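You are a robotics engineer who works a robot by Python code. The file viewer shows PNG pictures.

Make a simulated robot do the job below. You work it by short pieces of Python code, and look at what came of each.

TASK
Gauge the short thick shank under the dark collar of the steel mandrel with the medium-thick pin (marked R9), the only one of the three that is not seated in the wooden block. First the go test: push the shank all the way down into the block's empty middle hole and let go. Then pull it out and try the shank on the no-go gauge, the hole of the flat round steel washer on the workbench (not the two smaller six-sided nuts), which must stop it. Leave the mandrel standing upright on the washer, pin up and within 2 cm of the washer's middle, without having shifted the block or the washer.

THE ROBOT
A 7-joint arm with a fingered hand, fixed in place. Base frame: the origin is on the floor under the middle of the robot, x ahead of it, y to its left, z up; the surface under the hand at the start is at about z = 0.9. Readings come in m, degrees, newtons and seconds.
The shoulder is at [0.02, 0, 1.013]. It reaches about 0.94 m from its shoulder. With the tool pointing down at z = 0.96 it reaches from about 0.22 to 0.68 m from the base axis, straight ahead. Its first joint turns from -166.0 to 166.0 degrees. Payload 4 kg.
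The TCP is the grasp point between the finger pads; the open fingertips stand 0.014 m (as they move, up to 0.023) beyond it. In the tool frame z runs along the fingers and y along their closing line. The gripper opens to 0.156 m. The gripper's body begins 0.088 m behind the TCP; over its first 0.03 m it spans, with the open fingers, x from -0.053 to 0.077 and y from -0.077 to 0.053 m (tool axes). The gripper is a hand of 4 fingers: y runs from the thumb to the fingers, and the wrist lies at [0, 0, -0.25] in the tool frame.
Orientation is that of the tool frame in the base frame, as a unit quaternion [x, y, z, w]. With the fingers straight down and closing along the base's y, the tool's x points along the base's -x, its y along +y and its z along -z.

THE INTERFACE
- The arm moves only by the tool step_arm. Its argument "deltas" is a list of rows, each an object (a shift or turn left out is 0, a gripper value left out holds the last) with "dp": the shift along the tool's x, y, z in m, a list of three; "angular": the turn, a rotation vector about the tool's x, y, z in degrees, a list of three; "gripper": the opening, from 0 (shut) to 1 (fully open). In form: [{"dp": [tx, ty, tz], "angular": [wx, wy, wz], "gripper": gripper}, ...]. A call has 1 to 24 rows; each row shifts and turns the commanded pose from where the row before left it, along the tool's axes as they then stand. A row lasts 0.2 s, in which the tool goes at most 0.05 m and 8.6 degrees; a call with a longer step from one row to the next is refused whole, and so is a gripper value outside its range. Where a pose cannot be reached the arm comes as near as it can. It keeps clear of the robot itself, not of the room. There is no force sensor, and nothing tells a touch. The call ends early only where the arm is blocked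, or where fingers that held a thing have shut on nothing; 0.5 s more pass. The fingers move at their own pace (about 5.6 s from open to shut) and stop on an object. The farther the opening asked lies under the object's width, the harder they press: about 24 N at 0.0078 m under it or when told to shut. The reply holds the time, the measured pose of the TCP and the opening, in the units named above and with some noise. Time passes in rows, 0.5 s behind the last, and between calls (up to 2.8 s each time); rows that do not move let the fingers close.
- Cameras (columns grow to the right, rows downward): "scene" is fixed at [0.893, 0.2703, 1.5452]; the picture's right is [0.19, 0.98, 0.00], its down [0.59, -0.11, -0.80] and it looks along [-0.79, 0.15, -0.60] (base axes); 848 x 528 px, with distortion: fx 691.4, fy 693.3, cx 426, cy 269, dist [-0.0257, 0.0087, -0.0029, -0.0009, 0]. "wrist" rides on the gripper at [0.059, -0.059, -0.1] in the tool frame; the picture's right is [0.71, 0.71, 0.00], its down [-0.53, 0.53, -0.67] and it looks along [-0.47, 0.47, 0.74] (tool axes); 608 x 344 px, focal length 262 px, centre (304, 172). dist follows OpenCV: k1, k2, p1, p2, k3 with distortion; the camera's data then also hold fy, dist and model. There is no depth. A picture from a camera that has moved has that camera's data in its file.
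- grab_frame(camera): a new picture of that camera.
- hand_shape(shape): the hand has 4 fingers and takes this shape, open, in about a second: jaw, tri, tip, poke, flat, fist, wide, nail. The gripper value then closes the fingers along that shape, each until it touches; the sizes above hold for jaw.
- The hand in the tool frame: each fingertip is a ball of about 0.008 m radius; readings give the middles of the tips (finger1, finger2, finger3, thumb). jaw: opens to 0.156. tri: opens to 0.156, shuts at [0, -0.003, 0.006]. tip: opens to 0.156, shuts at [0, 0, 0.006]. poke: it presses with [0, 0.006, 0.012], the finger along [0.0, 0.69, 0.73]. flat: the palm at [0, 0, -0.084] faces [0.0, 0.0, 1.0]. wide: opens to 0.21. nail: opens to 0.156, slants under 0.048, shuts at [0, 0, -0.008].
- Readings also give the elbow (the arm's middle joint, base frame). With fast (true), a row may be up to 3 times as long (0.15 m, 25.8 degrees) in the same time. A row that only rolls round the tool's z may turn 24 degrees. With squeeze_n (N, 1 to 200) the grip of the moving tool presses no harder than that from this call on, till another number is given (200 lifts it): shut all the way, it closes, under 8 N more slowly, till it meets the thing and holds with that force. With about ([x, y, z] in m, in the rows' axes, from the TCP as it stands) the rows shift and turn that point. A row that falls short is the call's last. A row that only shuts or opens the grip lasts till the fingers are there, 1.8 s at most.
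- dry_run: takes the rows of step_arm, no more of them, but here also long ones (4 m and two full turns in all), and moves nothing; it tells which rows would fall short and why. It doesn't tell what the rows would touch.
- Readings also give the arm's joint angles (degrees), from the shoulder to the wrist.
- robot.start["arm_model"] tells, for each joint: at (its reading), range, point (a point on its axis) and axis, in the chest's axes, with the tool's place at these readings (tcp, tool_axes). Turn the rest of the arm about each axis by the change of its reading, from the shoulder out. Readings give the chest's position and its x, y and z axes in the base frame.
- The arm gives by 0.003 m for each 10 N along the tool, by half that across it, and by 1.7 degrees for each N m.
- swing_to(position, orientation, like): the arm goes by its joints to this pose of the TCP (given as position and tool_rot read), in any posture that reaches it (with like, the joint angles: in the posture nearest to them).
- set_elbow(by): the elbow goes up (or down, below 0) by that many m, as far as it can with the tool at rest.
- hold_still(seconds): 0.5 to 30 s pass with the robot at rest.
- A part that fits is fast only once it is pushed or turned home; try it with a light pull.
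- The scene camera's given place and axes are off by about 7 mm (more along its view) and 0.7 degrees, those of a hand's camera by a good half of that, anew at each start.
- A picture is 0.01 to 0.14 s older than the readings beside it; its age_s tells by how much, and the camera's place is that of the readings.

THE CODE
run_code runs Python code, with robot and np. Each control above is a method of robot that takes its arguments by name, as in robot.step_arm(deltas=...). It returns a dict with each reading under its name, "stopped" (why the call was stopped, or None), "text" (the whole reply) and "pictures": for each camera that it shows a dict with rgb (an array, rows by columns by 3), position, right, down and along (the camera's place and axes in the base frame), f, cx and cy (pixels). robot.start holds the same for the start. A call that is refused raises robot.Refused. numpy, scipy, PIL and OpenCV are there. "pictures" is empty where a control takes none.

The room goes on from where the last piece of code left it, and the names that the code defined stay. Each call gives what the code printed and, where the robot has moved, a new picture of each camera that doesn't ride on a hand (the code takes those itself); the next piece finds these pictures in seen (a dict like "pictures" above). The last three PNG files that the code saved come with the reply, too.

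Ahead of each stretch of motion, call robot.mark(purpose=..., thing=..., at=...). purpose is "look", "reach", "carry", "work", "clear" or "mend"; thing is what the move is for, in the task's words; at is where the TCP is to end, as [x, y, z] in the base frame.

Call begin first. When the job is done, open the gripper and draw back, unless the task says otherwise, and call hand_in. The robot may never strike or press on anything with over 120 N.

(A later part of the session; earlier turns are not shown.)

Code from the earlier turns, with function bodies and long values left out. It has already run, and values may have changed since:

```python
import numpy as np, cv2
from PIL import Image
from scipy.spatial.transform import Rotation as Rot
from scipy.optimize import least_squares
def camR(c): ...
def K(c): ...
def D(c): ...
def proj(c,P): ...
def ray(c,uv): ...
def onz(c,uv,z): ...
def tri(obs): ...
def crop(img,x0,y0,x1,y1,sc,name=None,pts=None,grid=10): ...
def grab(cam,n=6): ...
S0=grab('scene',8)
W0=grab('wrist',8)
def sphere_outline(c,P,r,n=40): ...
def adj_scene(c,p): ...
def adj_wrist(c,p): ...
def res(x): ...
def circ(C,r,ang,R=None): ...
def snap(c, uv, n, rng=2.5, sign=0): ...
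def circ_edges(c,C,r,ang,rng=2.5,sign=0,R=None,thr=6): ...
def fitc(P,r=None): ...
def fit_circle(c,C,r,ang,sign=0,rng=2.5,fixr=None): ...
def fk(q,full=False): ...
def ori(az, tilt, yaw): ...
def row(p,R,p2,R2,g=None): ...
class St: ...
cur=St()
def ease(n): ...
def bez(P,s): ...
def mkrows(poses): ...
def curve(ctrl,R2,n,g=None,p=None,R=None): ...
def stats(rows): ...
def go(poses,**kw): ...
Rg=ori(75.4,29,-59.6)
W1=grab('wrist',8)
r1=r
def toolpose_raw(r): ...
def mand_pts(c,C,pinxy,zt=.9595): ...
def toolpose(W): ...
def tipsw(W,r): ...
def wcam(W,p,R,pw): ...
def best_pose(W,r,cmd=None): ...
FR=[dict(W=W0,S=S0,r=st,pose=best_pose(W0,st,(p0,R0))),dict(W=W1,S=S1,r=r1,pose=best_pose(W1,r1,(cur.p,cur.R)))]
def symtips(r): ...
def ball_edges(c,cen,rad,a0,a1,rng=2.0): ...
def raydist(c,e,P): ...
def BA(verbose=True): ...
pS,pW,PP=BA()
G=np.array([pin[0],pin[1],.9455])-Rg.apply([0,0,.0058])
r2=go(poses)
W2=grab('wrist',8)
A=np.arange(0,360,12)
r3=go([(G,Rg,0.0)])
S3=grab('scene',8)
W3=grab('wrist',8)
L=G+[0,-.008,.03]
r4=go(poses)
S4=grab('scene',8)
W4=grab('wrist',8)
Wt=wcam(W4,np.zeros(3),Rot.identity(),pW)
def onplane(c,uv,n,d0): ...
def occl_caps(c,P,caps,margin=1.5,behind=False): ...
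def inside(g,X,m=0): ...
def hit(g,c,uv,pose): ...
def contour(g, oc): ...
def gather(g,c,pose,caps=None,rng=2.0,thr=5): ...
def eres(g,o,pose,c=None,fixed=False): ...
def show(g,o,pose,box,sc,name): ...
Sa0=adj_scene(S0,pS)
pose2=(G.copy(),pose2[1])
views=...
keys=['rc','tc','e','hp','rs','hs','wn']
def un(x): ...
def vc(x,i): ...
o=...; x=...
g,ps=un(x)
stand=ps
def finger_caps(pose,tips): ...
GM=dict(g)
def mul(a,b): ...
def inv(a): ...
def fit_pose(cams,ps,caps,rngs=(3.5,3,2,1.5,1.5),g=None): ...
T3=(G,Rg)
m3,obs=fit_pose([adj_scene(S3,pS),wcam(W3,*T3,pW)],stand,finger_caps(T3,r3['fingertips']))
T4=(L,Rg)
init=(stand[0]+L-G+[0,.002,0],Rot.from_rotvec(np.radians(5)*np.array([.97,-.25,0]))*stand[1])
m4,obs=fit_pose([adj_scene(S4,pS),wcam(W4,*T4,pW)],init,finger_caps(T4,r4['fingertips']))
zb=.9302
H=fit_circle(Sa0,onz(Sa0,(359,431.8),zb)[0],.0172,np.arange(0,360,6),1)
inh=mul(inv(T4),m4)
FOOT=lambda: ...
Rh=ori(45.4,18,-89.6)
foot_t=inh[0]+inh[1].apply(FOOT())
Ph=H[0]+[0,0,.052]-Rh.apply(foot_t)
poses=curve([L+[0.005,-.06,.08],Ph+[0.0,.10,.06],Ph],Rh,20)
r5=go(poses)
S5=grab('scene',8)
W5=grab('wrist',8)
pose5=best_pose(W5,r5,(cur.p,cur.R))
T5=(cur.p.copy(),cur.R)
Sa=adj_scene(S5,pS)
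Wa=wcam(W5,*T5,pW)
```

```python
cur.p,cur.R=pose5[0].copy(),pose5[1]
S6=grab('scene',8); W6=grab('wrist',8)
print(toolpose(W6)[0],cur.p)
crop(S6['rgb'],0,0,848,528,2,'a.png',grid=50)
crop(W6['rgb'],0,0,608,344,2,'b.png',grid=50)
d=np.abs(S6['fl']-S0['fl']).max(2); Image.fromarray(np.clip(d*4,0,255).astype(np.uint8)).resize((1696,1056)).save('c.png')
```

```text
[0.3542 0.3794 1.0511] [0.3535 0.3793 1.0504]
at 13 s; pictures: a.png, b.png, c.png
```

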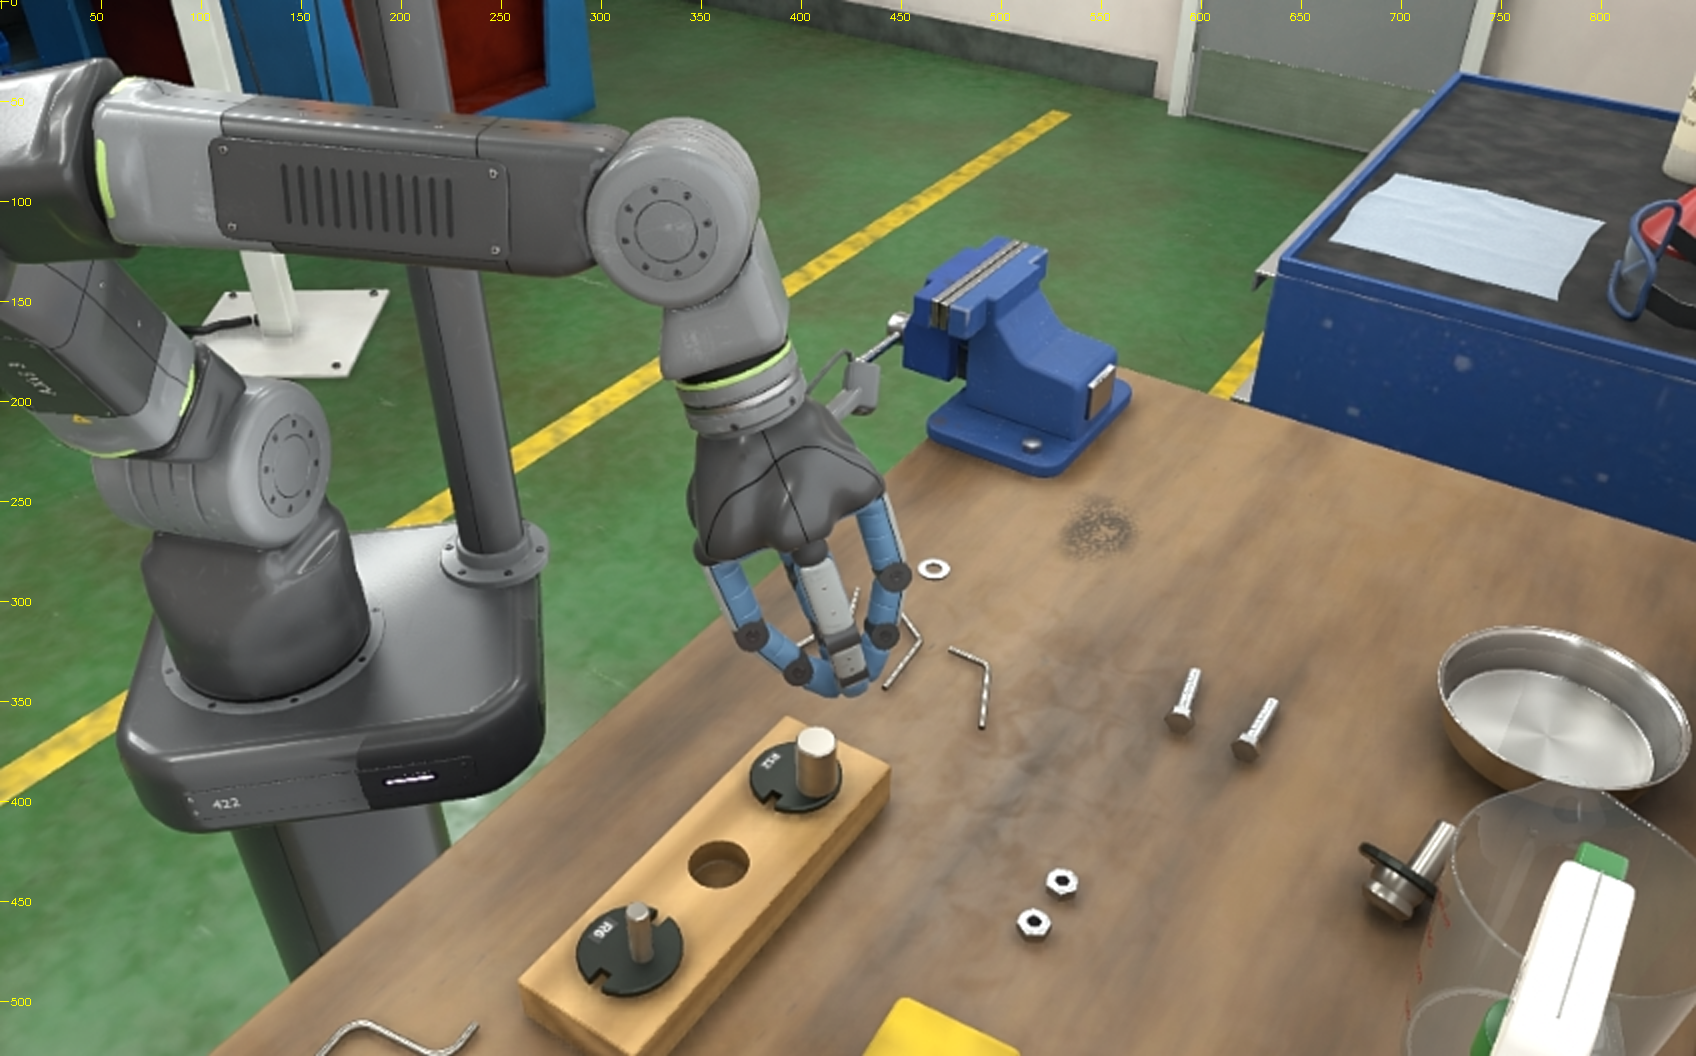

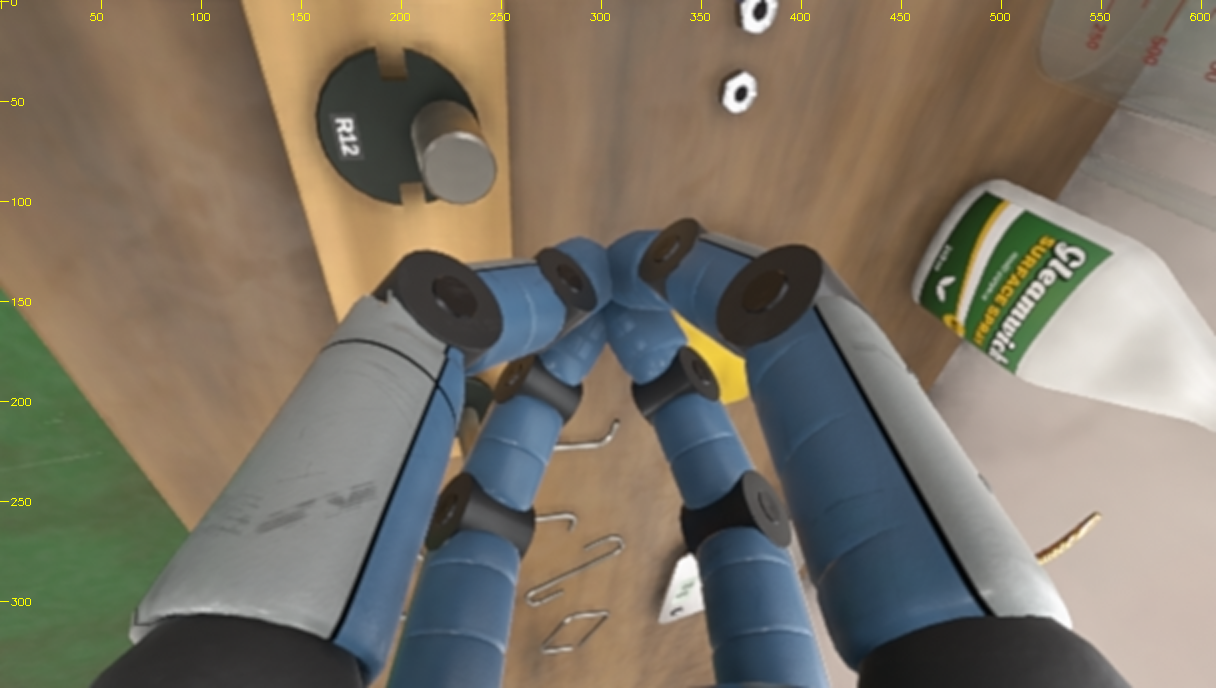

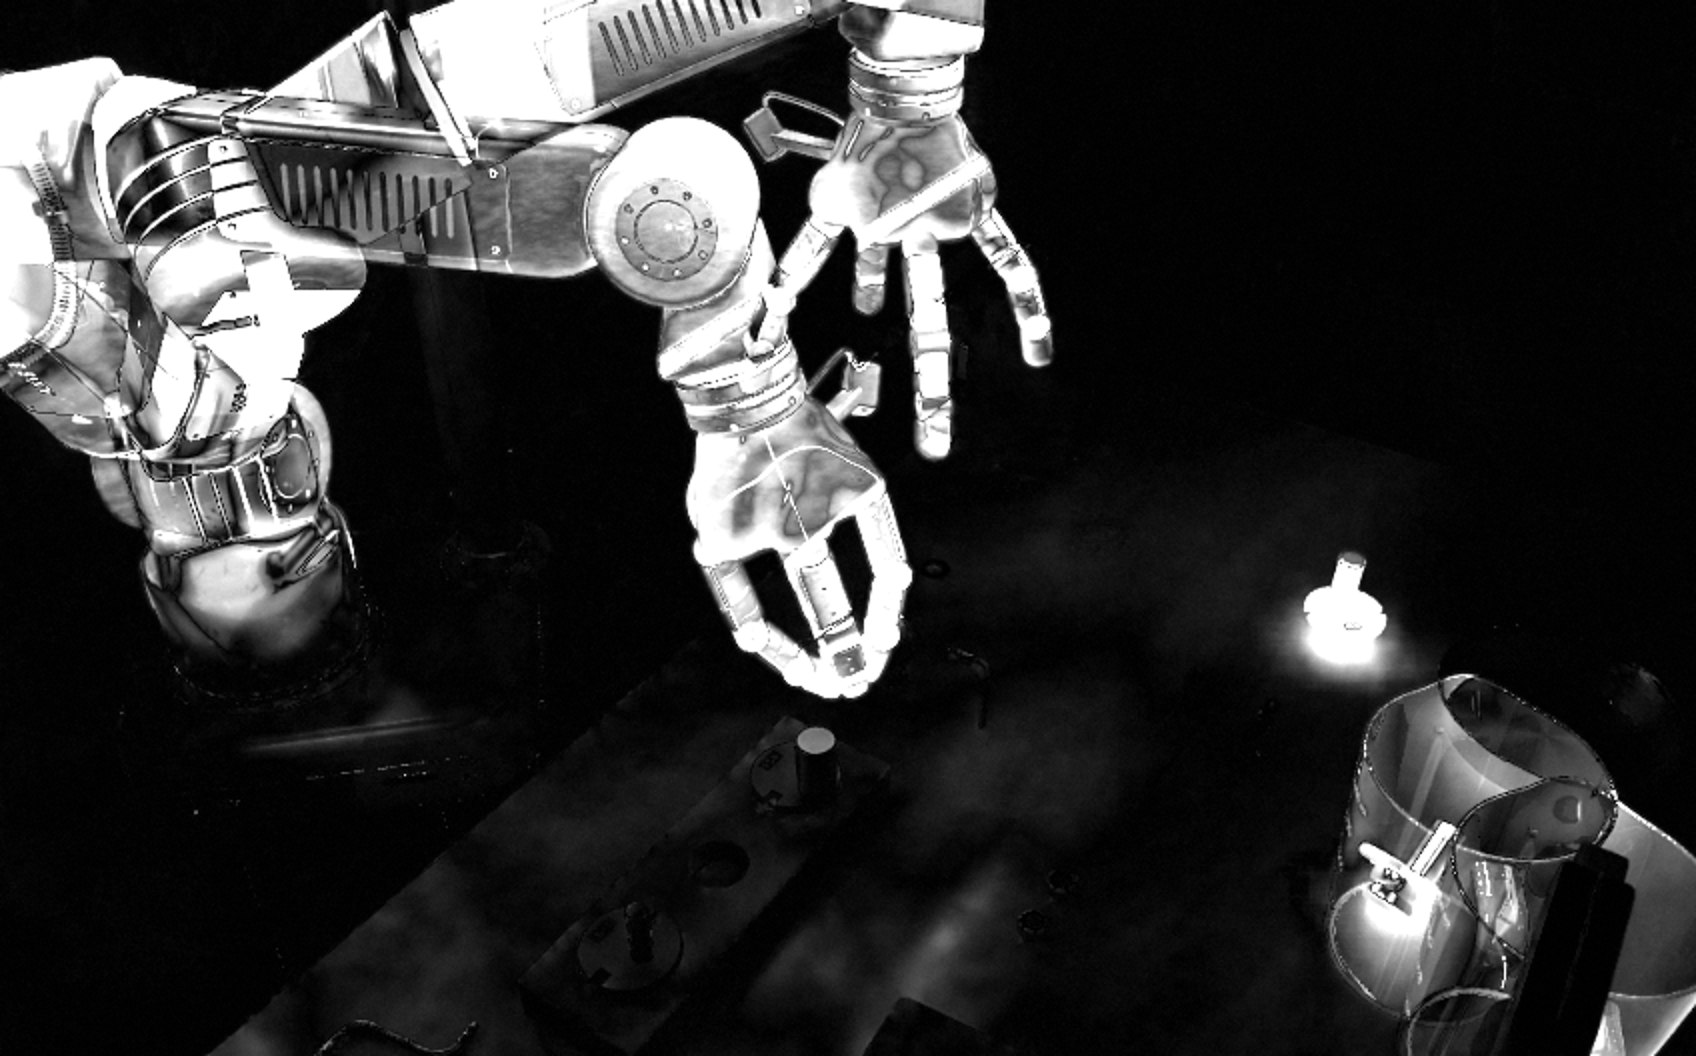

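```python
print('S5 vs S6',np.abs(S6['fl']-S5['fl'])[380:,660:].max())
for T,m in((T3,stand),(T3,m3),(T4,m4)):
    q=mul(inv(T),m); b=q[0]+q[1].apply([GM['e'],0,0]); a=q[1].apply([0,0,1]); s=(.005-b[2])/a[2]; print('pin in tool',(b+a*s)*1e3,s,a)
def enh(img,lo=30,hi=210): return np.clip((img-lo)*255/(hi-lo),0,255).astype(np.uint8)
crop(enh(S0['fl']),650,320,848,528,5,'a.png'); crop(enh(S6['fl']),650,320,848,528,5,'b.png'); crop(S6['rgb'],670,400,745,470,15,'c.png',grid=5);
```

```text
S5 vs S6 2.0
pin in tool [0.273 0.348 5.   ] 0.020138669307097602 [ 0.3428  0.3428 -0.8746]
pin in tool [-0.0291  0.2071  5.    ] 0.019877438219795922 [ 0.3213  0.3175 -0.8922]
pin in tool [-0.1755  0.7441  5.    ] 0.020432193630430973 [ 0.2536  0.2715 -0.9284]
at 13 s; pictures: a.png, b.png, c.png
```

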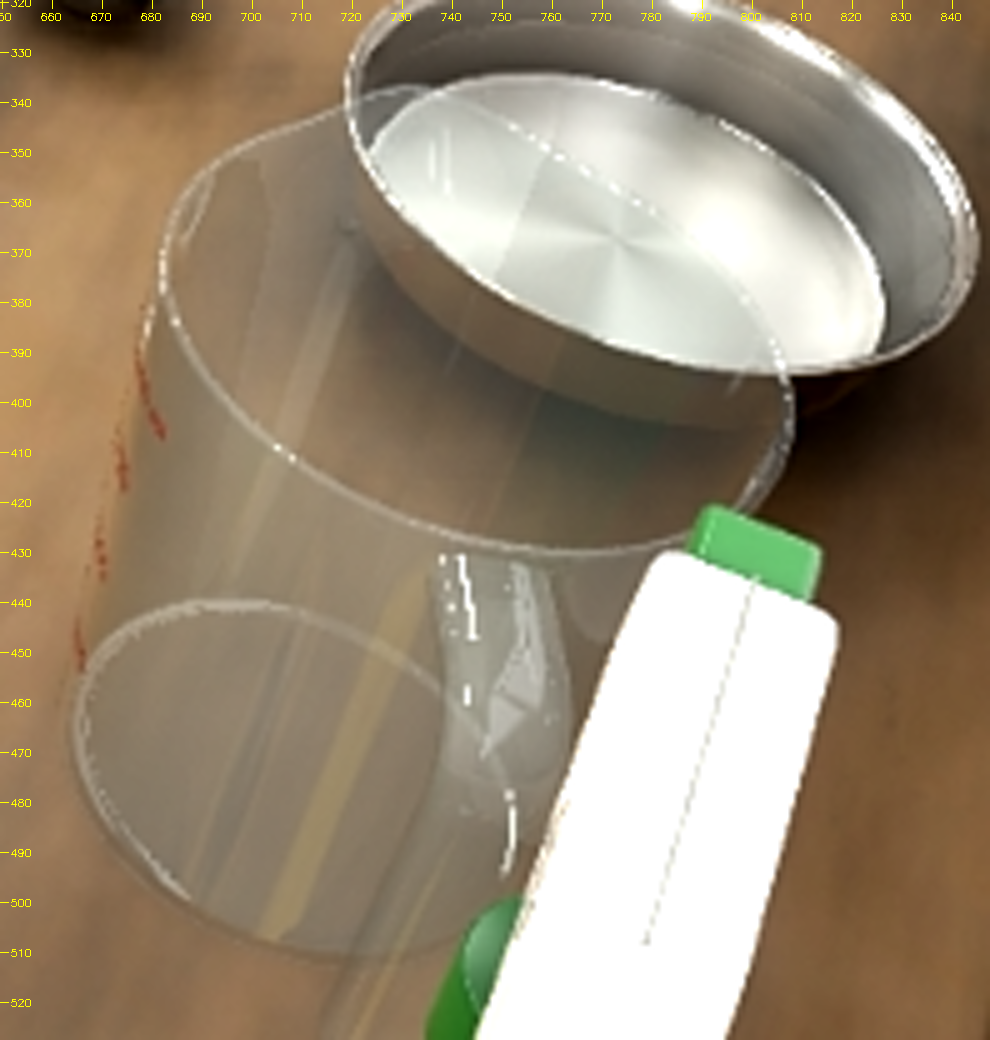

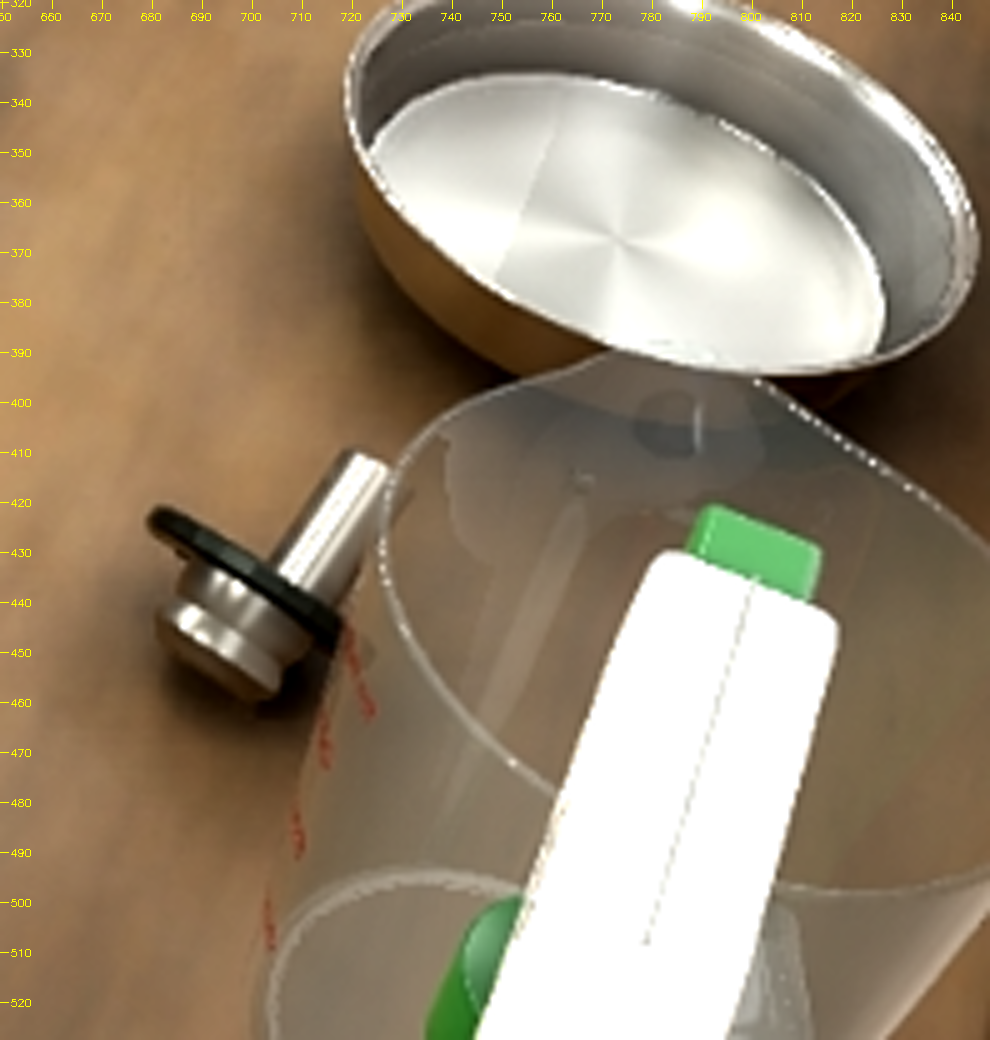

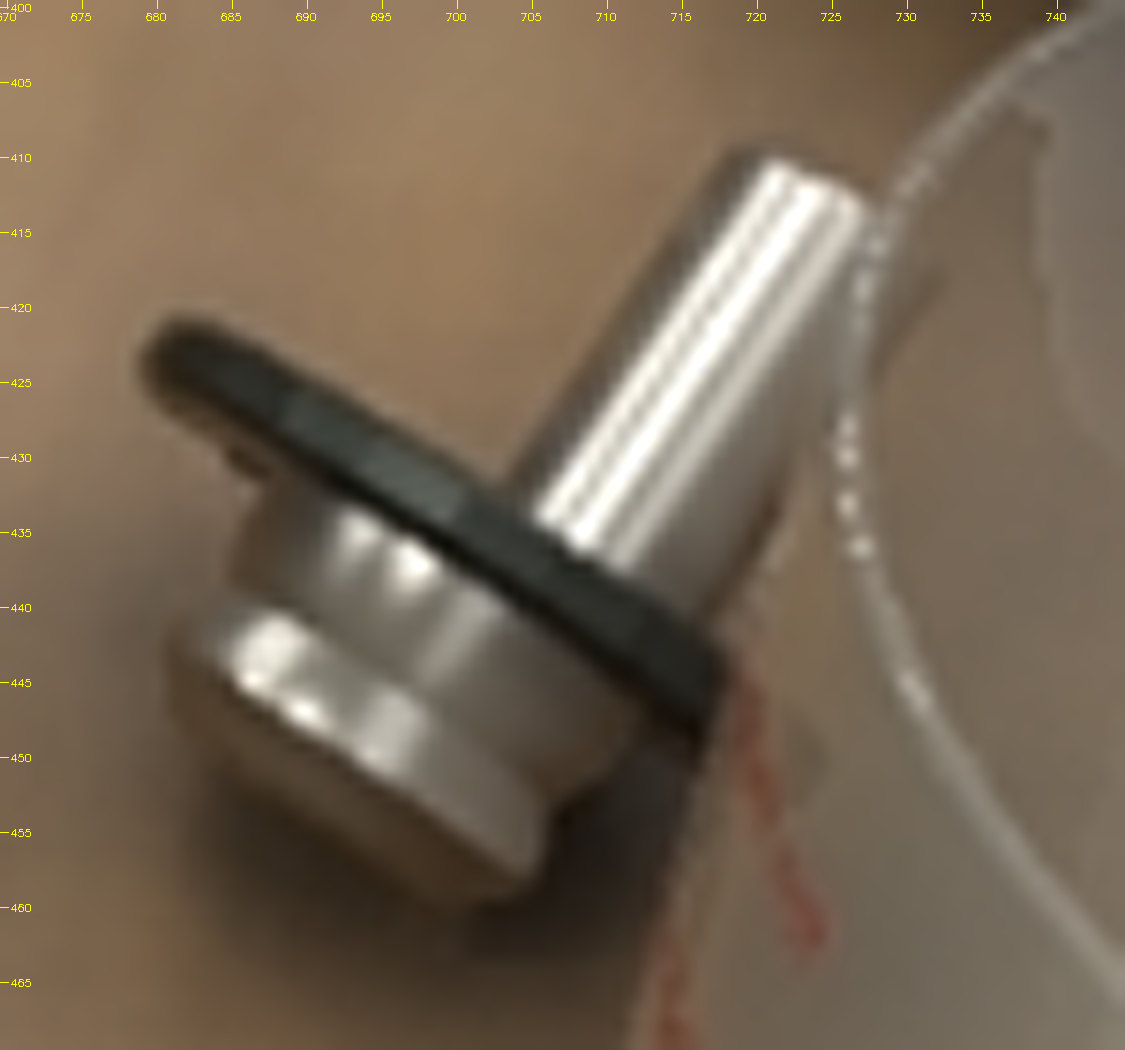

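```python
Sa6=adj_scene(S6,pS); ZT=.9035
b0=[(665,462),(667,453),(675,444.5),(695,440.5),(715,444),(735,455),(752,485),(686,498.5),(670,481)]
t0=[(682,372),(685,384),(706,409.5),(735,425),(765,429.7),(790,426),(805,412),(808,400),(800,381),(687,359)]
b1=[(704,520),(707,507),(716,498),(733,494.5),(750,497)]
t1_=[(726,430),(730,445),(752,472),(760,478),(810,497),(825,497.7),(845,495),(728,416),(847,430)]
xb,s=fitc(onz(Sa6,b0,.907)); print('bottom0',xb,s); print('bottom1',fitc(onz(Sa6,b1,.907),xb[2]))
for z in [1.02,1.03,1.04,1.05,1.06]:
    a,s=fitc(onz(Sa6,t0,z)); b,s2=fitc(onz(Sa6,t1_,z)); sp0=onz(Sa6,(731,336.5),z)[0]; sp1=onz(Sa6,(783,388),z)[0]
    print(z,a,b,'shift',b[:2]-a[:2],np.linalg.norm(b[:2]-a[:2]).round(4),'spout',np.degrees(np.arctan2(*(sp0[:2]-a[:2])[::-1])).round(),np.degrees(np.arctan2(*(sp1[:2]-b[:2])[::-1])).round())
Wa0=wcam(W0,*FR[0]['fit'],pW)
print('wall foot',onz(Wa0,[(230,260),(340,259.5),(440,259)],ZT))
print('jug0 from wrist',onz(Wa0,[(282,212),(260,226),(305,226)],ZT),onz(Wa0,[(245,291),(317,289),(282,278.5),(282,308),(228,290)],1.045))
Wa6=wcam(W6,cur.p,cur.R,pW)
print('bottle base',onz(Wa6,[(457,148),(462,125),(480,98),(498,89)],ZT),'wall',onz(Wa6,[(558,55),(530,93),(462,195)],ZT),'jug',onz(Wa6,[(520,25),(525,38),(535,42),(523,5)],ZT))
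# mandrel lying: from hand-picked points
def lying(x):
    R=Rot.from_euler('z',x[2])*Rot.from_euler('y',x[3])*Rot.from_euler('z',x[4]); a=np.arange(0,360,2)
    z1=R.apply(circ([0,0,-GM['tc']],GM['rc'],a))[:,2].min(); z2=R.apply(circ(FOOT(),GM['rs'],a))[:,2].min()
    return (np.array([x[0],x[1],ZT-min(z1,z2)]),R),z1-z2
def rs_(x):
    ps,dz=lying(x); P=ps[0]+ps[1].apply([[GM['e'],0,GM['hp']],[GM['e'],0,0],[0,0,-.002],FOOT()])
    return np.r_[(proj(Sa6,P)-[(725.3,413.3),(709.8,436.6),(698.5,435.2),(692.5,451.3)]).ravel(),dz/.001]
for az in (90,130,170):
  for sp in (-90,0,90,180):
    o=least_squares(rs_,[.46,.68,np.radians(az),.9,np.radians(sp)]); print(round(o.cost,2),lying(o.x)[0][0],np.degrees(o.x[2:]))
```

```text
bottom0 [0.4884 0.6771 0.0465] 0.0004731332901775529
bottom1 (array([0.4816, 0.6623, 0.02  ]), np.float64(0.009573762068157288))
1.02 [0.4655 0.6995 0.0616] [0.5449 0.7034 0.0616] shift [0.0795 0.004 ] 0.0796 spout 159.0 153.0
1.03 [0.4736 0.6912 0.0604] [0.5516 0.6951 0.0604] shift [0.0779 0.0039] 0.078 spout 159.0 153.0
1.04 [0.4818 0.683  0.0592] [0.5582 0.6868 0.0593] shift [0.0764 0.0038] 0.0765 spout 159.0 153.0
1.05 [0.49   0.6748 0.058 ] [0.5648 0.6785 0.0581] shift [0.0749 0.0037] 0.075 spout 159.0 153.0
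1.06 [0.4981 0.6666 0.0568] [0.5715 0.6702 0.0569] shift [0.0733 0.0036] 0.0734 spout 159.0 153.0
wall foot [[0.6787 0.6791 0.9035]
 [0.4886 0.869  0.9035]
 [0.3151 1.0421 0.9035]]
jug0 from wrist [[0.4536 0.6472 0.9035]
 [0.52   0.645  0.9035]
 [0.4537 0.7121 0.9035]] [[0.5146 0.6303 1.045 ]
 [0.4261 0.7102 1.045 ]
 [0.4391 0.6447 1.045 ]
 [0.5246 0.7216 1.045 ]
 [0.5311 0.6081 1.045 ]]
bottle base [[0.6973 0.5147 0.9035]
 [0.6532 0.534  0.9035]
 [0.6282 0.5694 0.9035]
 [0.6393 0.5969 0.9035]] wall [[0.6687 0.6898 0.9035]
 [0.7037 0.6457 0.9035]
 [0.8599 0.4883 0.9035]] jug [[0.5633 0.6349 0.9035]
 [0.589  0.6406 0.9035]
 [0.6092 0.6543 0.9035]
 [0.5399 0.6396 0.9035]]
7.21 [0.4515 0.6828 0.9283] [ 126.6912   55.5061 -111.    ]
7.38 [0.4504 0.6836 0.9281] [127.6908  54.1785 -62.9999]
7.38 [0.4504 0.6836 0.9281] [127.6911  54.1792 -63.    ]
7.21 [0.4515 0.6828 0.9283] [126.6915  55.5063 249.    ]
7.21 [0.4515 0.6828 0.9283] [ 126.6914   55.5064 -111.    ]
7.38 [0.4504 0.6836 0.9281] [127.6908  54.1786 -63.0002]
7.21 [0.4515 0.6828 0.9283] [ 126.6912   55.5062 -111.    ]
7.21 [0.4515 0.6828 0.9283] [126.6914  55.5064 249.    ]
7.38 [0.4504 0.6836 0.9281] [127.6911  54.1792 -63.    ]
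7.38 [0.4504 0.6836 0.9281] [127.691   54.1792 -63.    ]
7.38 [0.4504 0.6836 0.9281] [127.6905  54.1773 297.    ]
7.21 [0.4515 0.6828 0.9283] [126.6918  55.5065 249.    ]
at 13 s; pictures: none, as the robot has not moved
```

```python
robot.mark(purpose='mend',thing='dropped steel mandrel (R9): wait till it lies still',at=cur.p.tolist())
r7=robot.hold_still(seconds=2); print(r7['text'])
S7=grab('scene',8); W7=grab('wrist',8); pose7=best_pose(W7,r7,(cur.p,cur.R))
print(np.abs(S7['fl']-S6['fl'])[380:,660:].max())
crop(S7['rgb'],650,390,760,480,10,'c.png',grid=5);
```

```text
time: 14.8
position: [0.3532, 0.3794, 1.0497]
tool_rot: [0.663, 0.728, 0.173, -0.011]
width: 0.0
shape: jaw
fingertips: [[0.0103, -0.0002, 0.0069], [0.0009, 0.0084, 0.0072], [-0.0087, 0.001, 0.0068], [0.0004, -0.007, 0.0056]]
joint angles: [24.3, 34.5, 97.0, 100.4, 136.4, -67.6, -105.8]
elbow: [0.2002, -0.0406, 1.2853]
chest position: [-0.0002, -0.0009, 1.0128]
chest axes: [[1.0, 0.0, 0.0], [0.0, 1.0, 0.0], [0.0, 0.0, 1.0]]
cam [0.7703 0.2328 0.7013] [-0.0611  0.045  -0.0098]
read [-0.3197  0.1303 -0.6657] [-0.039  -0.074  -0.1211]
fk [ 0.1863 -1.2445 -0.7271] [-0.0751 -0.0105 -0.1296]
223.375
at 15 s; pictures: scene, c.png
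```

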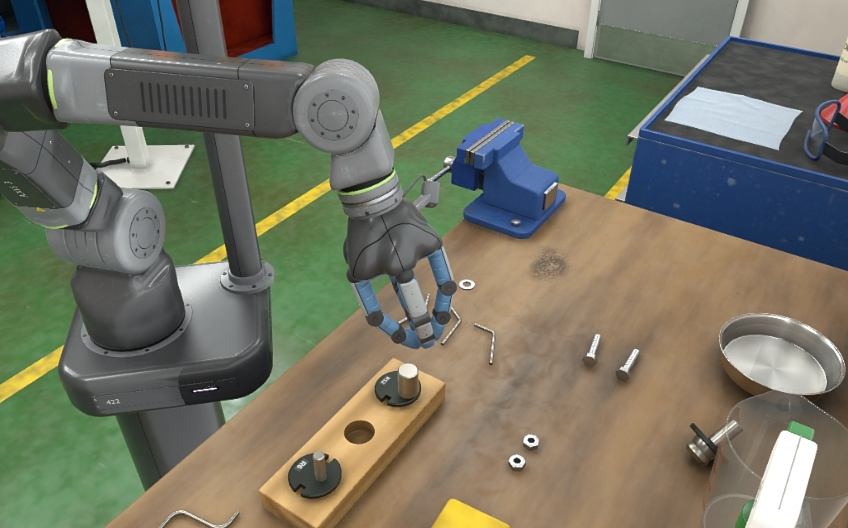

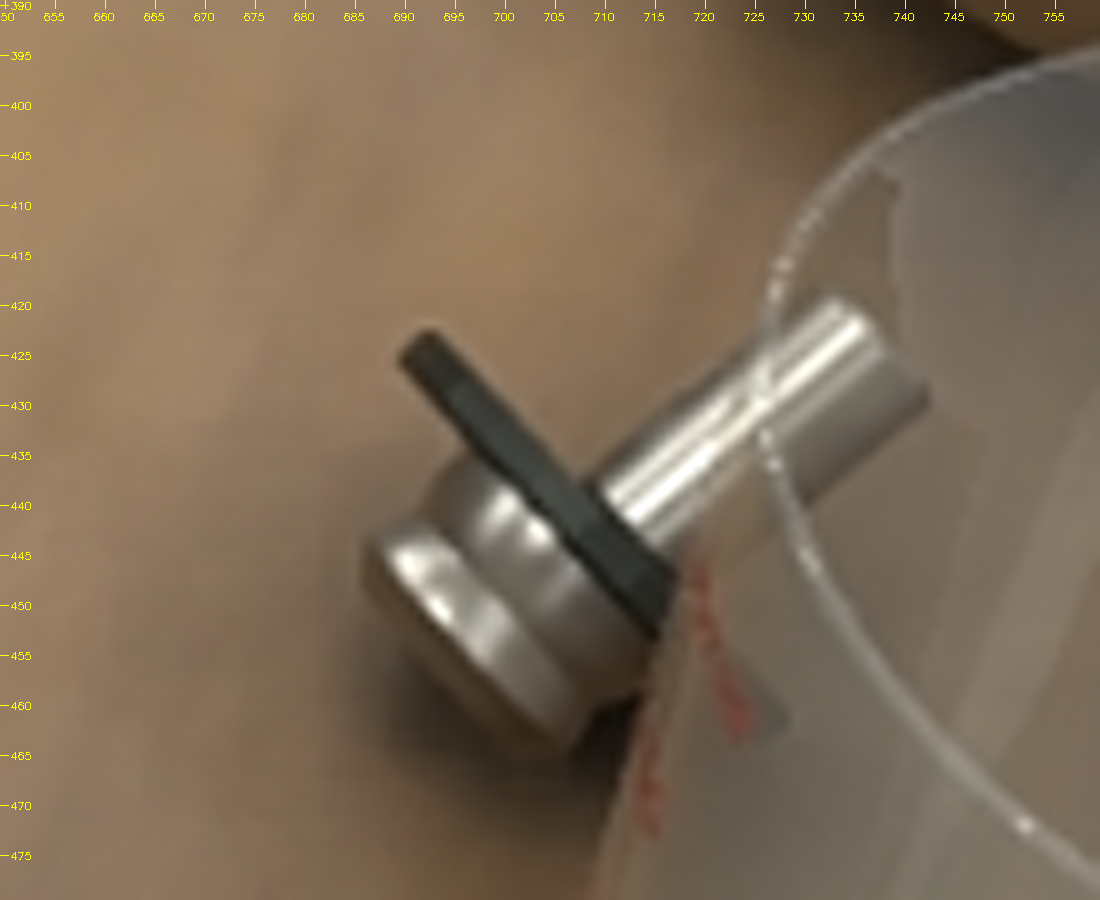

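```python
prev=S7
for i in range(4):
    r8=robot.hold_still(seconds=[2.3,1.1,2.7,1.3][i]); S8=grab('scene',8); d=np.abs(S8['fl']-prev['fl'])[400:480,670:760].max(); print(r8['time'],d); prev=S8
    if d<20: break
W8=grab('wrist',8); pose8=best_pose(W8,r8,(cur.p,cur.R))
crop(S8['rgb'],670,400,760,480,12,'c.png',grid=5);
```

```text
17.1 2.125
cam [0.7703 0.2328 0.7013] [-0.0611  0.045  -0.0098]
read [-0.3197  0.1303 -0.6657] [-0.039  -0.074  -0.1211]
fk [ 0.1863 -1.2445 -0.7271] [-0.0751 -0.0105 -0.1296]
at 17 s; pictures: scene, c.png
```

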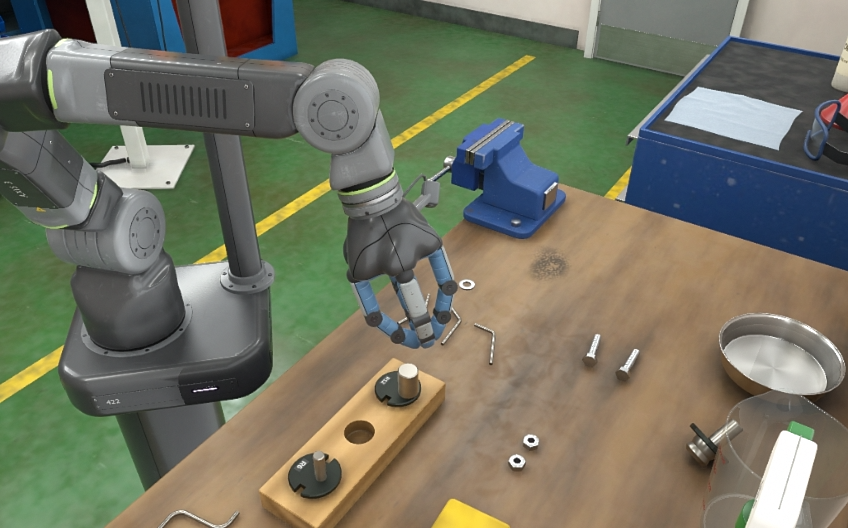

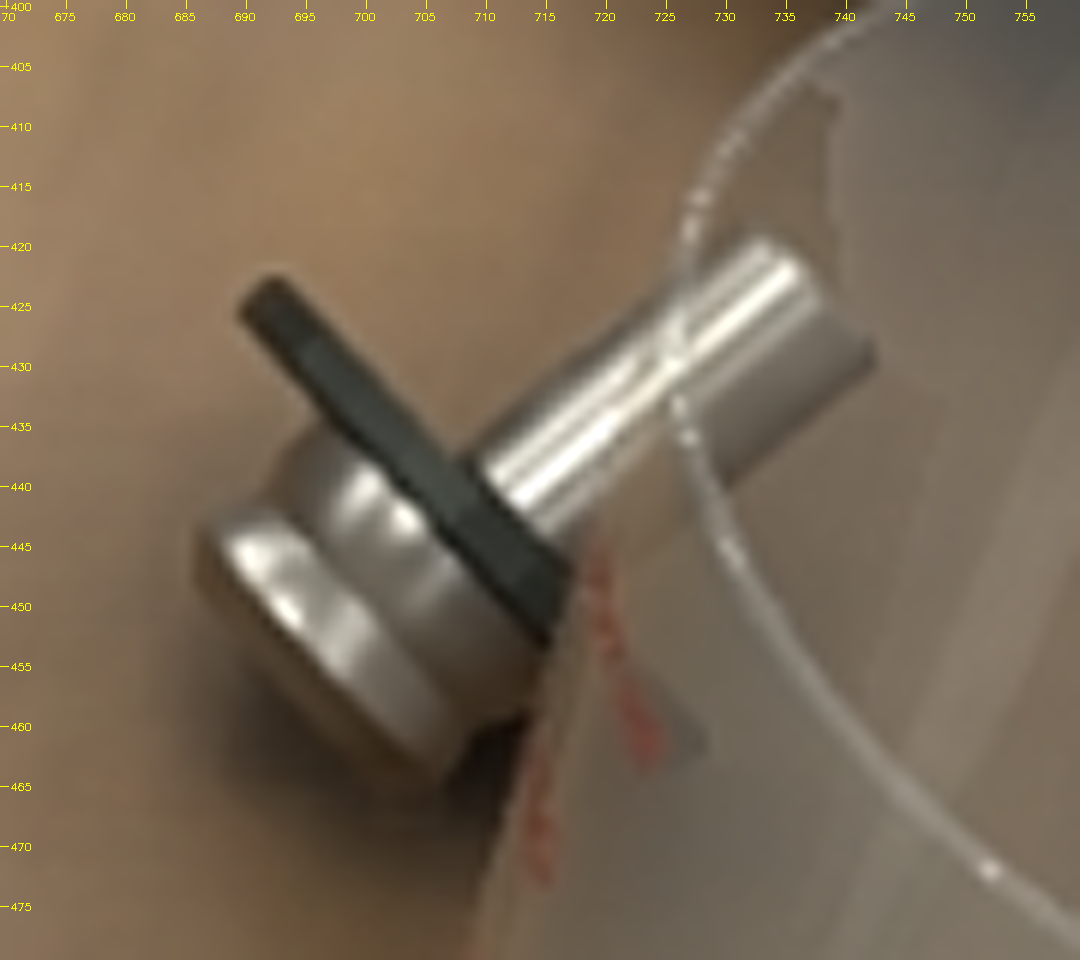

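```python
Sa8=adj_scene(S8,pS)
def rs_(x):
    ps,dz=lying(x); P=ps[0]+ps[1].apply([[GM['e'],0,GM['hp']],[0,0,-.002],FOOT()])
    return np.r_[(proj(Sa8,P)-[(737.7,424),(708.7,443.5),(696,454)]).ravel(),dz/.001]
for sp in (-30,0,30):
    o=least_squares(rs_,[.46,.68,np.radians(95),.9,np.radians(sp)]); print(round(o.cost,2),lying(o.x)[0][0],np.degrees(o.x[2:]),o.fun)
ml=lying(o.x)[0]
def wire(g,ps):
    A=np.arange(0,360,10)
    L=np.vstack([circ([0,0,0],g['rc'],A),circ([0,0,-g['tc']],g['rc'],A),circ([0,0,-g['tc']-g['hs']],g['rs'],A),circ([g['e'],0,g['hp']],g['rp'],A),circ([g['e'],0,0],g['rp'],A),circ([0,0,-g['tc']-.005],.016,A)])
    return ps[0]+ps[1].apply(L)
crop(S8['rgb'],670,400,760,480,12,'c.png',grid=5,pts=proj(Sa8,wire(GM,ml)));
print('pin top',ml[0]+ml[1].apply([GM['e'],0,GM['hp']]),'axis',ml[1].apply([0,0,1]))
bw=[(719,338),(724,325),(735,318),(760,313.5),(790,320),(820,337),(840,357),(845,371),(835,387),(810,394),(780,392),(750,379),(728,358)]
for z in (.93,.94,.95): print(z,fitc(onz(Sa8,bw,z)))
print(onz(Sa8,(773,367.5),.905))
```

```text
0.23 [0.4635 0.6885 0.928 ] [102.431   53.8339   4.1697] [-0.083   0.0841  0.3876 -0.361  -0.3057  0.2735  0.0687]
0.23 [0.4635 0.6885 0.928 ] [102.431   53.8339   4.1697] [-0.083   0.0841  0.3876 -0.361  -0.3057  0.2735  0.0687]
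0.23 [0.4635 0.6885 0.928 ] [102.431   53.8339   4.1697] [-0.083   0.0841  0.3876 -0.361  -0.3057  0.2735  0.0687]
pin top [0.4548 0.7239 0.94  ] axis [-0.1738  0.7884  0.5901]
0.93 (array([0.3497, 0.8514, 0.075 ]), np.float64(0.0014193825853856365))
0.94 (array([0.3585, 0.8419, 0.0738]), np.float64(0.0013961121419932493))
0.95 (array([0.3674, 0.8324, 0.0725]), np.float64(0.001372842167192693))
[[0.3523 0.8486 0.905 ]]
at 17 s; pictures: c.png
```

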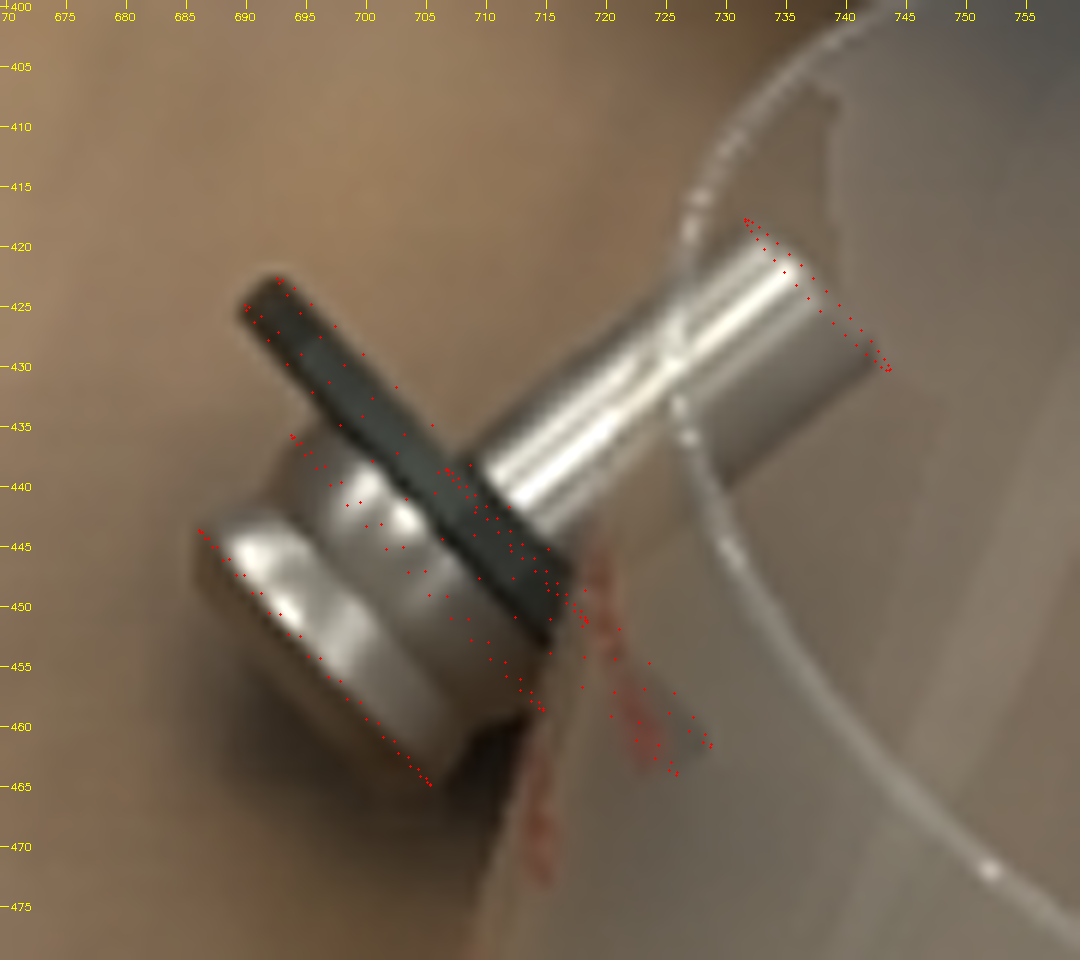

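```python
from scipy.optimize import minimize, differential_evolution
GP=dict(rc=.0275,tc=.004,e=.012,hp=.036,rs=.016,hs=.019,ch=.002,rp=.009)
def sd_cyl(X,cx,r,z0,z1):
    a=np.hypot(X[:,0]-cx,X[:,1])-r; b=np.abs(X[:,2]-(z0+z1)/2)-(z1-z0)/2
    return np.minimum(np.maximum(a,b),0)+np.hypot(np.maximum(a,0),np.maximum(b,0))
def sd_mand(P,ps):
    X=(P-ps[0])@ps[1].as_matrix(); g=GP
    return np.c_[sd_cyl(X,0,g['rc'],-g['tc'],0),sd_cyl(X,g['e'],g['rp'],0,g['hp']),sd_cyl(X,0,g['rs'],-g['tc']-g['hs'],-g['tc'])]
U4=np.array([[1,0,0],[0,1,0],[-1,0,0],[0,-1,0.]]); Z=np.array([0,0,1.])
def hand_balls(d):
    P=[];r=[]
    for u in U4:
        t=u*d+Z*.0058; a=t+u*.0185-Z*.0185; b=t+u*(.033-(d-.014)*.2)-Z*.047; k=u*.036-Z*.098
        P+=[t,(t+a)/2,a,(a+b)/2,b,(b*2+k)/3,(b+2*k)/3]; r+=[.0083,.0095,.0125,.011,.015,.013,.014]
    P+=[[0,0,-.12],[0,0,-.19],[0,0,-.25],[.064,-.064,-.108]]; r+=[.06,.045,.055,.028]
    return np.array(P),np.array(r)
JUG=np.array([.5635,.680]); JUG0=np.array([.4884,.677]); SH=np.array([.02,0,1.013])
def sd_jug(P,J=JUG):
    z=np.clip((P[:,2]-ZT)/.145,0,1); a=np.linalg.norm(P[:,:2]-J,axis=1)-(.049+.01*z); b=P[:,2]-1.048
    d=np.where(b>0,np.hypot(np.maximum(a,0),b),a); sp=np.r_[J+.055*np.array([np.cos(2.6),np.sin(2.6)]),1.04]
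    return np.minimum(d,np.linalg.norm(P-sp,axis=1)-.018)
def sd_bowl(P): return sd_cyl(P-[0,.8486,0],.3523,.076,ZT,.934)
def tilted(S,az,phi):
    R=Rot.from_euler('z',az,degrees=True)*Rot.from_euler('y',phi,degrees=True)
    return S+R.apply([-.0148,0,.0225]),R
azl=102.4; hdir=np.array([np.cos(np.radians(azl)),np.sin(np.radians(azl)),0])
Sp=ml[0]+ml[1].apply([.0148,0,-.0225]); Sp[2]=ZT; print(Sp,tilted(Sp,azl,55)[0],ml[0])
def hook(x,m0):
    baz,bel,d,u,v=x; n=m0[1].apply(Z); b=np.array([np.cos(bel)*np.cos(baz),np.cos(bel)*np.sin(baz),np.sin(bel)])
    z=-b; c=n-(n@z)*z; c/=np.linalg.norm(c); e=np.cross(z,c)   # c=(x-y)/sqrt2 , e=(x+y)/sqrt2
    R=Rot.from_matrix(np.c_[(c+e)/2**.5,(e-c)/2**.5,z]); mid=m0[0]+m0[1].apply([-u,v,.0083])
    return mid-R.apply([d/2,-d/2,.0058]),R
def evalhook(x,verbose=False):
    m0=tilted(Sp,azl,55); p,R=hook(x,m0); B,r=hand_balls(x[2]); P=p+R.apply(B)
    sd=sd_mand(P,m0)-r[:,None]; sd[[0,21],0]=1; sd[[1,22],0]+=.003
    X=m0[1].inv().apply(P[[0,21]]-m0[0])
    m=dict(mand=sd.min(),table=(P[:,2]-r).min()-ZT-.004,jug=(sd_jug(P)-r).min()-.006,rim=(.0275-np.hypot(X[:,0],X[:,1])).min()+.001,lat=min(X[:,1].max(),-X[:,1].min())-.003,up=-X[:,0].mean()-.004,reach=(.688-np.linalg.norm(p-R.apply(Z)*.25-SH)))
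    if verbose: print({k:round(v*1e3,1) for k,v in m.items()},X[:,:2]*1e3)
    return -min(m.values())
for lo,hi in ((180,205),(205,230),(230,255),(255,285)):
    o=differential_evolution(evalhook,[np.radians([lo,hi]),np.radians([20,60]),(.013,.04),(.005,.024),(-.01,.01)],seed=1,maxiter=80,popsize=12,tol=1e-4,polish=False)
    print(np.degrees(o.x[:2]),o.x[2:]*1e3,-o.fun*1e3); evalhook(o.x,True)
```

```text
[0.4645 0.6791 0.9035] [0.4623 0.6888 0.9285] [0.4635 0.6885 0.928 ]
[204.9933  52.0485] [25.5647 11.0011  6.2262] 4.677009373385891
{'mand': np.float64(4.7), 'table': np.float64(4.7), 'jug': np.float64(19.5), 'rim': np.float64(4.7), 'lat': np.float64(4.7), 'up': np.float64(7.0), 'reach': np.float64(4.7)} [[-22.5491  -7.6814]
 [  0.5469  20.1337]]
[222.7507  57.1778] [26.1768 11.5936  6.414 ] 5.736767206038795
{'mand': np.float64(5.7), 'table': np.float64(6.0), 'jug': np.float64(14.3), 'rim': np.float64(5.7), 'lat': np.float64(6.8), 'up': np.float64(7.6), 'reach': np.float64(7.0)} [[-20.554   -9.7824]
 [ -2.6331  22.6104]]
[230.0092  58.2905] [26.8203 11.6839  5.5235] 5.549999965239359
{'mand': np.float64(5.5), 'table': np.float64(5.6), 'jug': np.float64(10.0), 'rim': np.float64(5.6), 'lat': np.float64(8.6), 'up': np.float64(7.7), 'reach': np.float64(5.6)} [[-19.7887 -11.6222]
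 [ -3.579   22.6692]]
[255.0027  56.455 ] [19.7446 20.6328  5.4414] 2.999766715315119
{'mand': np.float64(3.0), 'table': np.float64(17.2), 'jug': np.float64(3.0), 'rim': np.float64(3.0), 'lat': np.float64(5.1), 'up': np.float64(16.6), 'reach': np.float64(3.0)} [[-24.1933  -8.0585]
 [-17.0723  18.9413]]
at 17 s; pictures: none, as the robot has not moved
```

```python
def minrot(a,b):
    a=a/np.linalg.norm(a); b=b/np.linalg.norm(b); c=np.cross(a,b); s=np.linalg.norm(c)
    return Rot.identity() if s<1e-9 else Rot.from_rotvec(c/s*np.arctan2(s,a@b))
def tip_path(x,S,az,phis,slide=0.0,phi0=55):
    m0=tilted(S,az,phi0); p,R=hook(x,m0); d=x[2]; T=np.array([[d,0,.0058],[0,-d,.0058]]); X=m0[1].inv().apply(p+R.apply(T)-m0[0]); out=[]
    for ph in phis:
        m=tilted(S,az,ph); Q=m[0]+m[1].apply(X+[-slide*(phi0-ph)/35,0,0]); R2=minrot(R.apply(T[0]-T[1]),Q[0]-Q[1])*R
        out.append((Q.mean(0)-R2.apply(T.mean(0)),R2))
    return out
nm=[f+str(i) for f in('f1_','f2_','f3_','th_') for i in range(7)]+['palm','neck','wrist','cam']
def clear(p,R,d,m,skip=False):
    B,r=hand_balls(d); P=p+R.apply(B); sd=sd_mand(P,m)-r[:,None]
    if skip: sd[[0,21,1,22],0]=1
    i,j=np.unravel_index(sd.argmin(),sd.shape); return round(sd.min()*1e3,1),nm[i],['col','pin','shk'][j]
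def env(p,R,d,J=JUG):
    B,r=hand_balls(d); P=p+R.apply(B)
    return 'table %.1f jug %.1f bowl %.1f reach %.3f'%(((P[:,2]-r).min()-ZT)*1e3,(sd_jug(P,J)-r).min()*1e3,(sd_bowl(P)-r).min()*1e3,np.linalg.norm(p-R.apply(Z)*.25-SH))
for xh in ([np.radians(228),np.radians(57),.0265,.0125,.005],[np.radians(240),np.radians(56),.0265,.015,.004],[np.radians(240),np.radians(56),.022,.019,.004]):
    print('----',np.degrees(xh[:2]),xh[2:]); evalhook(xh,True)
    phis=[55,45,35,28,20,12,5]
    for ph,(p,R) in zip(phis,tip_path(xh,Sp,azl,phis)):
        print(ph,p,env(p,R,xh[2]),clear(p,R,xh[2],tilted(Sp,azl,ph),True),'| fall',[clear(p,R,xh[2],tilted(Sp,azl,q),True) for q in (10,0) if q<ph<30])
```

```text
---- [228.  57.] [0.0265, 0.0125, 0.005]
{'mand': np.float64(4.7), 'table': np.float64(5.8), 'jug': np.float64(10.9), 'rim': np.float64(4.5), 'lat': np.float64(8.7), 'up': np.float64(8.5), 'reach': np.float64(9.8)} [[-21.0092 -11.6948]
 [ -3.9908  21.6948]]
55 [0.4573 0.6679 0.9409] table 9.8 jug 16.9 bowl 82.3 reach 0.678 (np.float64(4.7), 'f3_0', 'shk') | fall []
45 [0.4576 0.6611 0.9415] table 10.9 jug 12.3 bowl 88.5 reach 0.676 (np.float64(5.4), 'th_0', 'shk') | fall []
35 [0.4581 0.6543 0.941 ] table 11.1 jug 8.5 bowl 95.1 reach 0.674 (np.float64(5.4), 'th_0', 'shk') | fall []
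28 [0.4585 0.6495 0.94  ] table 10.7 jug 6.4 bowl 99.8 reach 0.674 (np.float64(5.4), 'th_0', 'shk') | fall [(np.float64(2.3), 'f2_0', 'col'), (np.float64(-0.3), 'f2_0', 'col')]
20 [0.459  0.6443 0.9382] table 9.8 jug 4.7 bowl 105.1 reach 0.674 (np.float64(5.4), 'th_0', 'shk') | fall [(np.float64(6.7), 'th_0', 'pin'), (np.float64(3.7), 'f2_0', 'col')]
12 [0.4596 0.6394 0.9357] table 8.3 jug 3.6 bowl 110.2 reach 0.675 (np.float64(5.4), 'th_0', 'shk') | fall [(np.float64(5.9), 'th_0', 'shk'), (np.float64(6.3), 'th_0', 'pin')]
5 [0.4602 0.6353 0.933 ] table 6.7 jug 3.1 bowl 114.5 reach 0.677 (np.float64(5.4), 'th_0', 'shk') | fall [(np.float64(6.7), 'th_0', 'shk')]
---- [240.  56.] [0.0265, 0.015, 0.004]
{'mand': np.float64(3.7), 'table': np.float64(6.5), 'jug': np.float64(5.4), 'rim': np.float64(2.7), 'lat': np.float64(10.3), 'up': np.float64(11.0), 'reach': np.float64(14.7)} [[-22.1331 -13.3276]
 [ -7.8669  21.3276]]
55 [0.4598 0.667  0.9417] table 10.5 jug 11.4 bowl 88.1 reach 0.673 (np.float64(3.7), 'f3_0', 'shk') | fall []
45 [0.4603 0.6597 0.9421] table 11.4 jug 7.8 bowl 94.6 reach 0.670 (np.float64(5.7), 'th_0', 'shk') | fall []
35 [0.4609 0.6526 0.9414] table 11.3 jug 5.0 bowl 101.3 reach 0.668 (np.float64(5.7), 'th_0', 'shk') | fall []
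28 [0.4614 0.6476 0.9401] table 10.6 jug 3.7 bowl 106.0 reach 0.667 (np.float64(5.7), 'th_0', 'shk') | fall [(np.float64(3.2), 'f2_0', 'col'), (np.float64(-0.0), 'f2_0', 'col')]
20 [0.462  0.6422 0.938 ] table 9.3 jug 2.8 bowl 111.2 reach 0.667 (np.float64(5.7), 'th_0', 'shk') | fall [(np.float64(8.3), 'th_0', 'pin'), (np.float64(4.6), 'f2_0', 'col')]
12 [0.4627 0.6371 0.9352] table 7.3 jug 2.4 bowl 116.2 reach 0.667 (np.float64(5.7), 'th_0', 'shk') | fall [(np.float64(6.2), 'th_0', 'shk'), (np.float64(7.7), 'th_0', 'pin')]
5 [0.4632 0.633  0.9322] table 5.2 jug 2.4 bowl 120.3 reach 0.669 (np.float64(5.7), 'th_0', 'shk') | fall [(np.float64(7.0), 'th_0', 'shk')]
---- [240.  56.] [0.022, 0.019, 0.004]
{'mand': np.float64(2.0), 'table': np.float64(13.8), 'jug': np.float64(7.2), 'rim': np.float64(1.5), 'lat': np.float64(7.4), 'up': np.float64(15.0), 'reach': np.float64(13.3)} [[-24.9218 -10.3851]
 [-13.0782  18.3851]]
55 [0.4599 0.6675 0.9464] table 17.8 jug 13.2 bowl 92.5 reach 0.675 (np.float64(2.0), 'f3_0', 'shk') | fall []
45 [0.4607 0.6598 0.9465] table 18.2 jug 9.7 bowl 99.6 reach 0.671 (np.float64(5.6), 'th_0', 'shk') | fall []
35 [0.4616 0.6521 0.9452] table 17.4 jug 7.2 bowl 106.7 reach 0.668 (np.float64(5.6), 'th_0', 'shk') | fall []
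28 [0.4623 0.6469 0.9436] table 16.3 jug 6.0 bowl 111.5 reach 0.667 (np.float64(5.6), 'th_0', 'shk') | fall [(np.float64(-0.4), 'f3_0', 'col'), (np.float64(-2.6), 'f3_0', 'col')]
20 [0.463  0.6413 0.941 ] table 14.3 jug 5.3 bowl 116.8 reach 0.667 (np.float64(5.6), 'th_0', 'shk') | fall [(np.float64(4.3), 'f3_0', 'col'), (np.float64(1.4), 'f3_0', 'col')]
12 [0.4638 0.636  0.9376] table 11.7 jug 5.2 bowl 121.9 reach 0.668 (np.float64(5.6), 'th_0', 'shk') | fall [(np.float64(6.2), 'th_0', 'shk'), (np.float64(5.6), 'f3_0', 'col')]
5 [0.4645 0.6318 0.9341] table 8.9 jug 5.3 bowl 125.9 reach 0.669 (np.float64(5.6), 'th_0', 'shk') | fall [(np.float64(7.2), 'th_0', 'shk')]
at 17 s; pictures: none, as the robot has not moved
```

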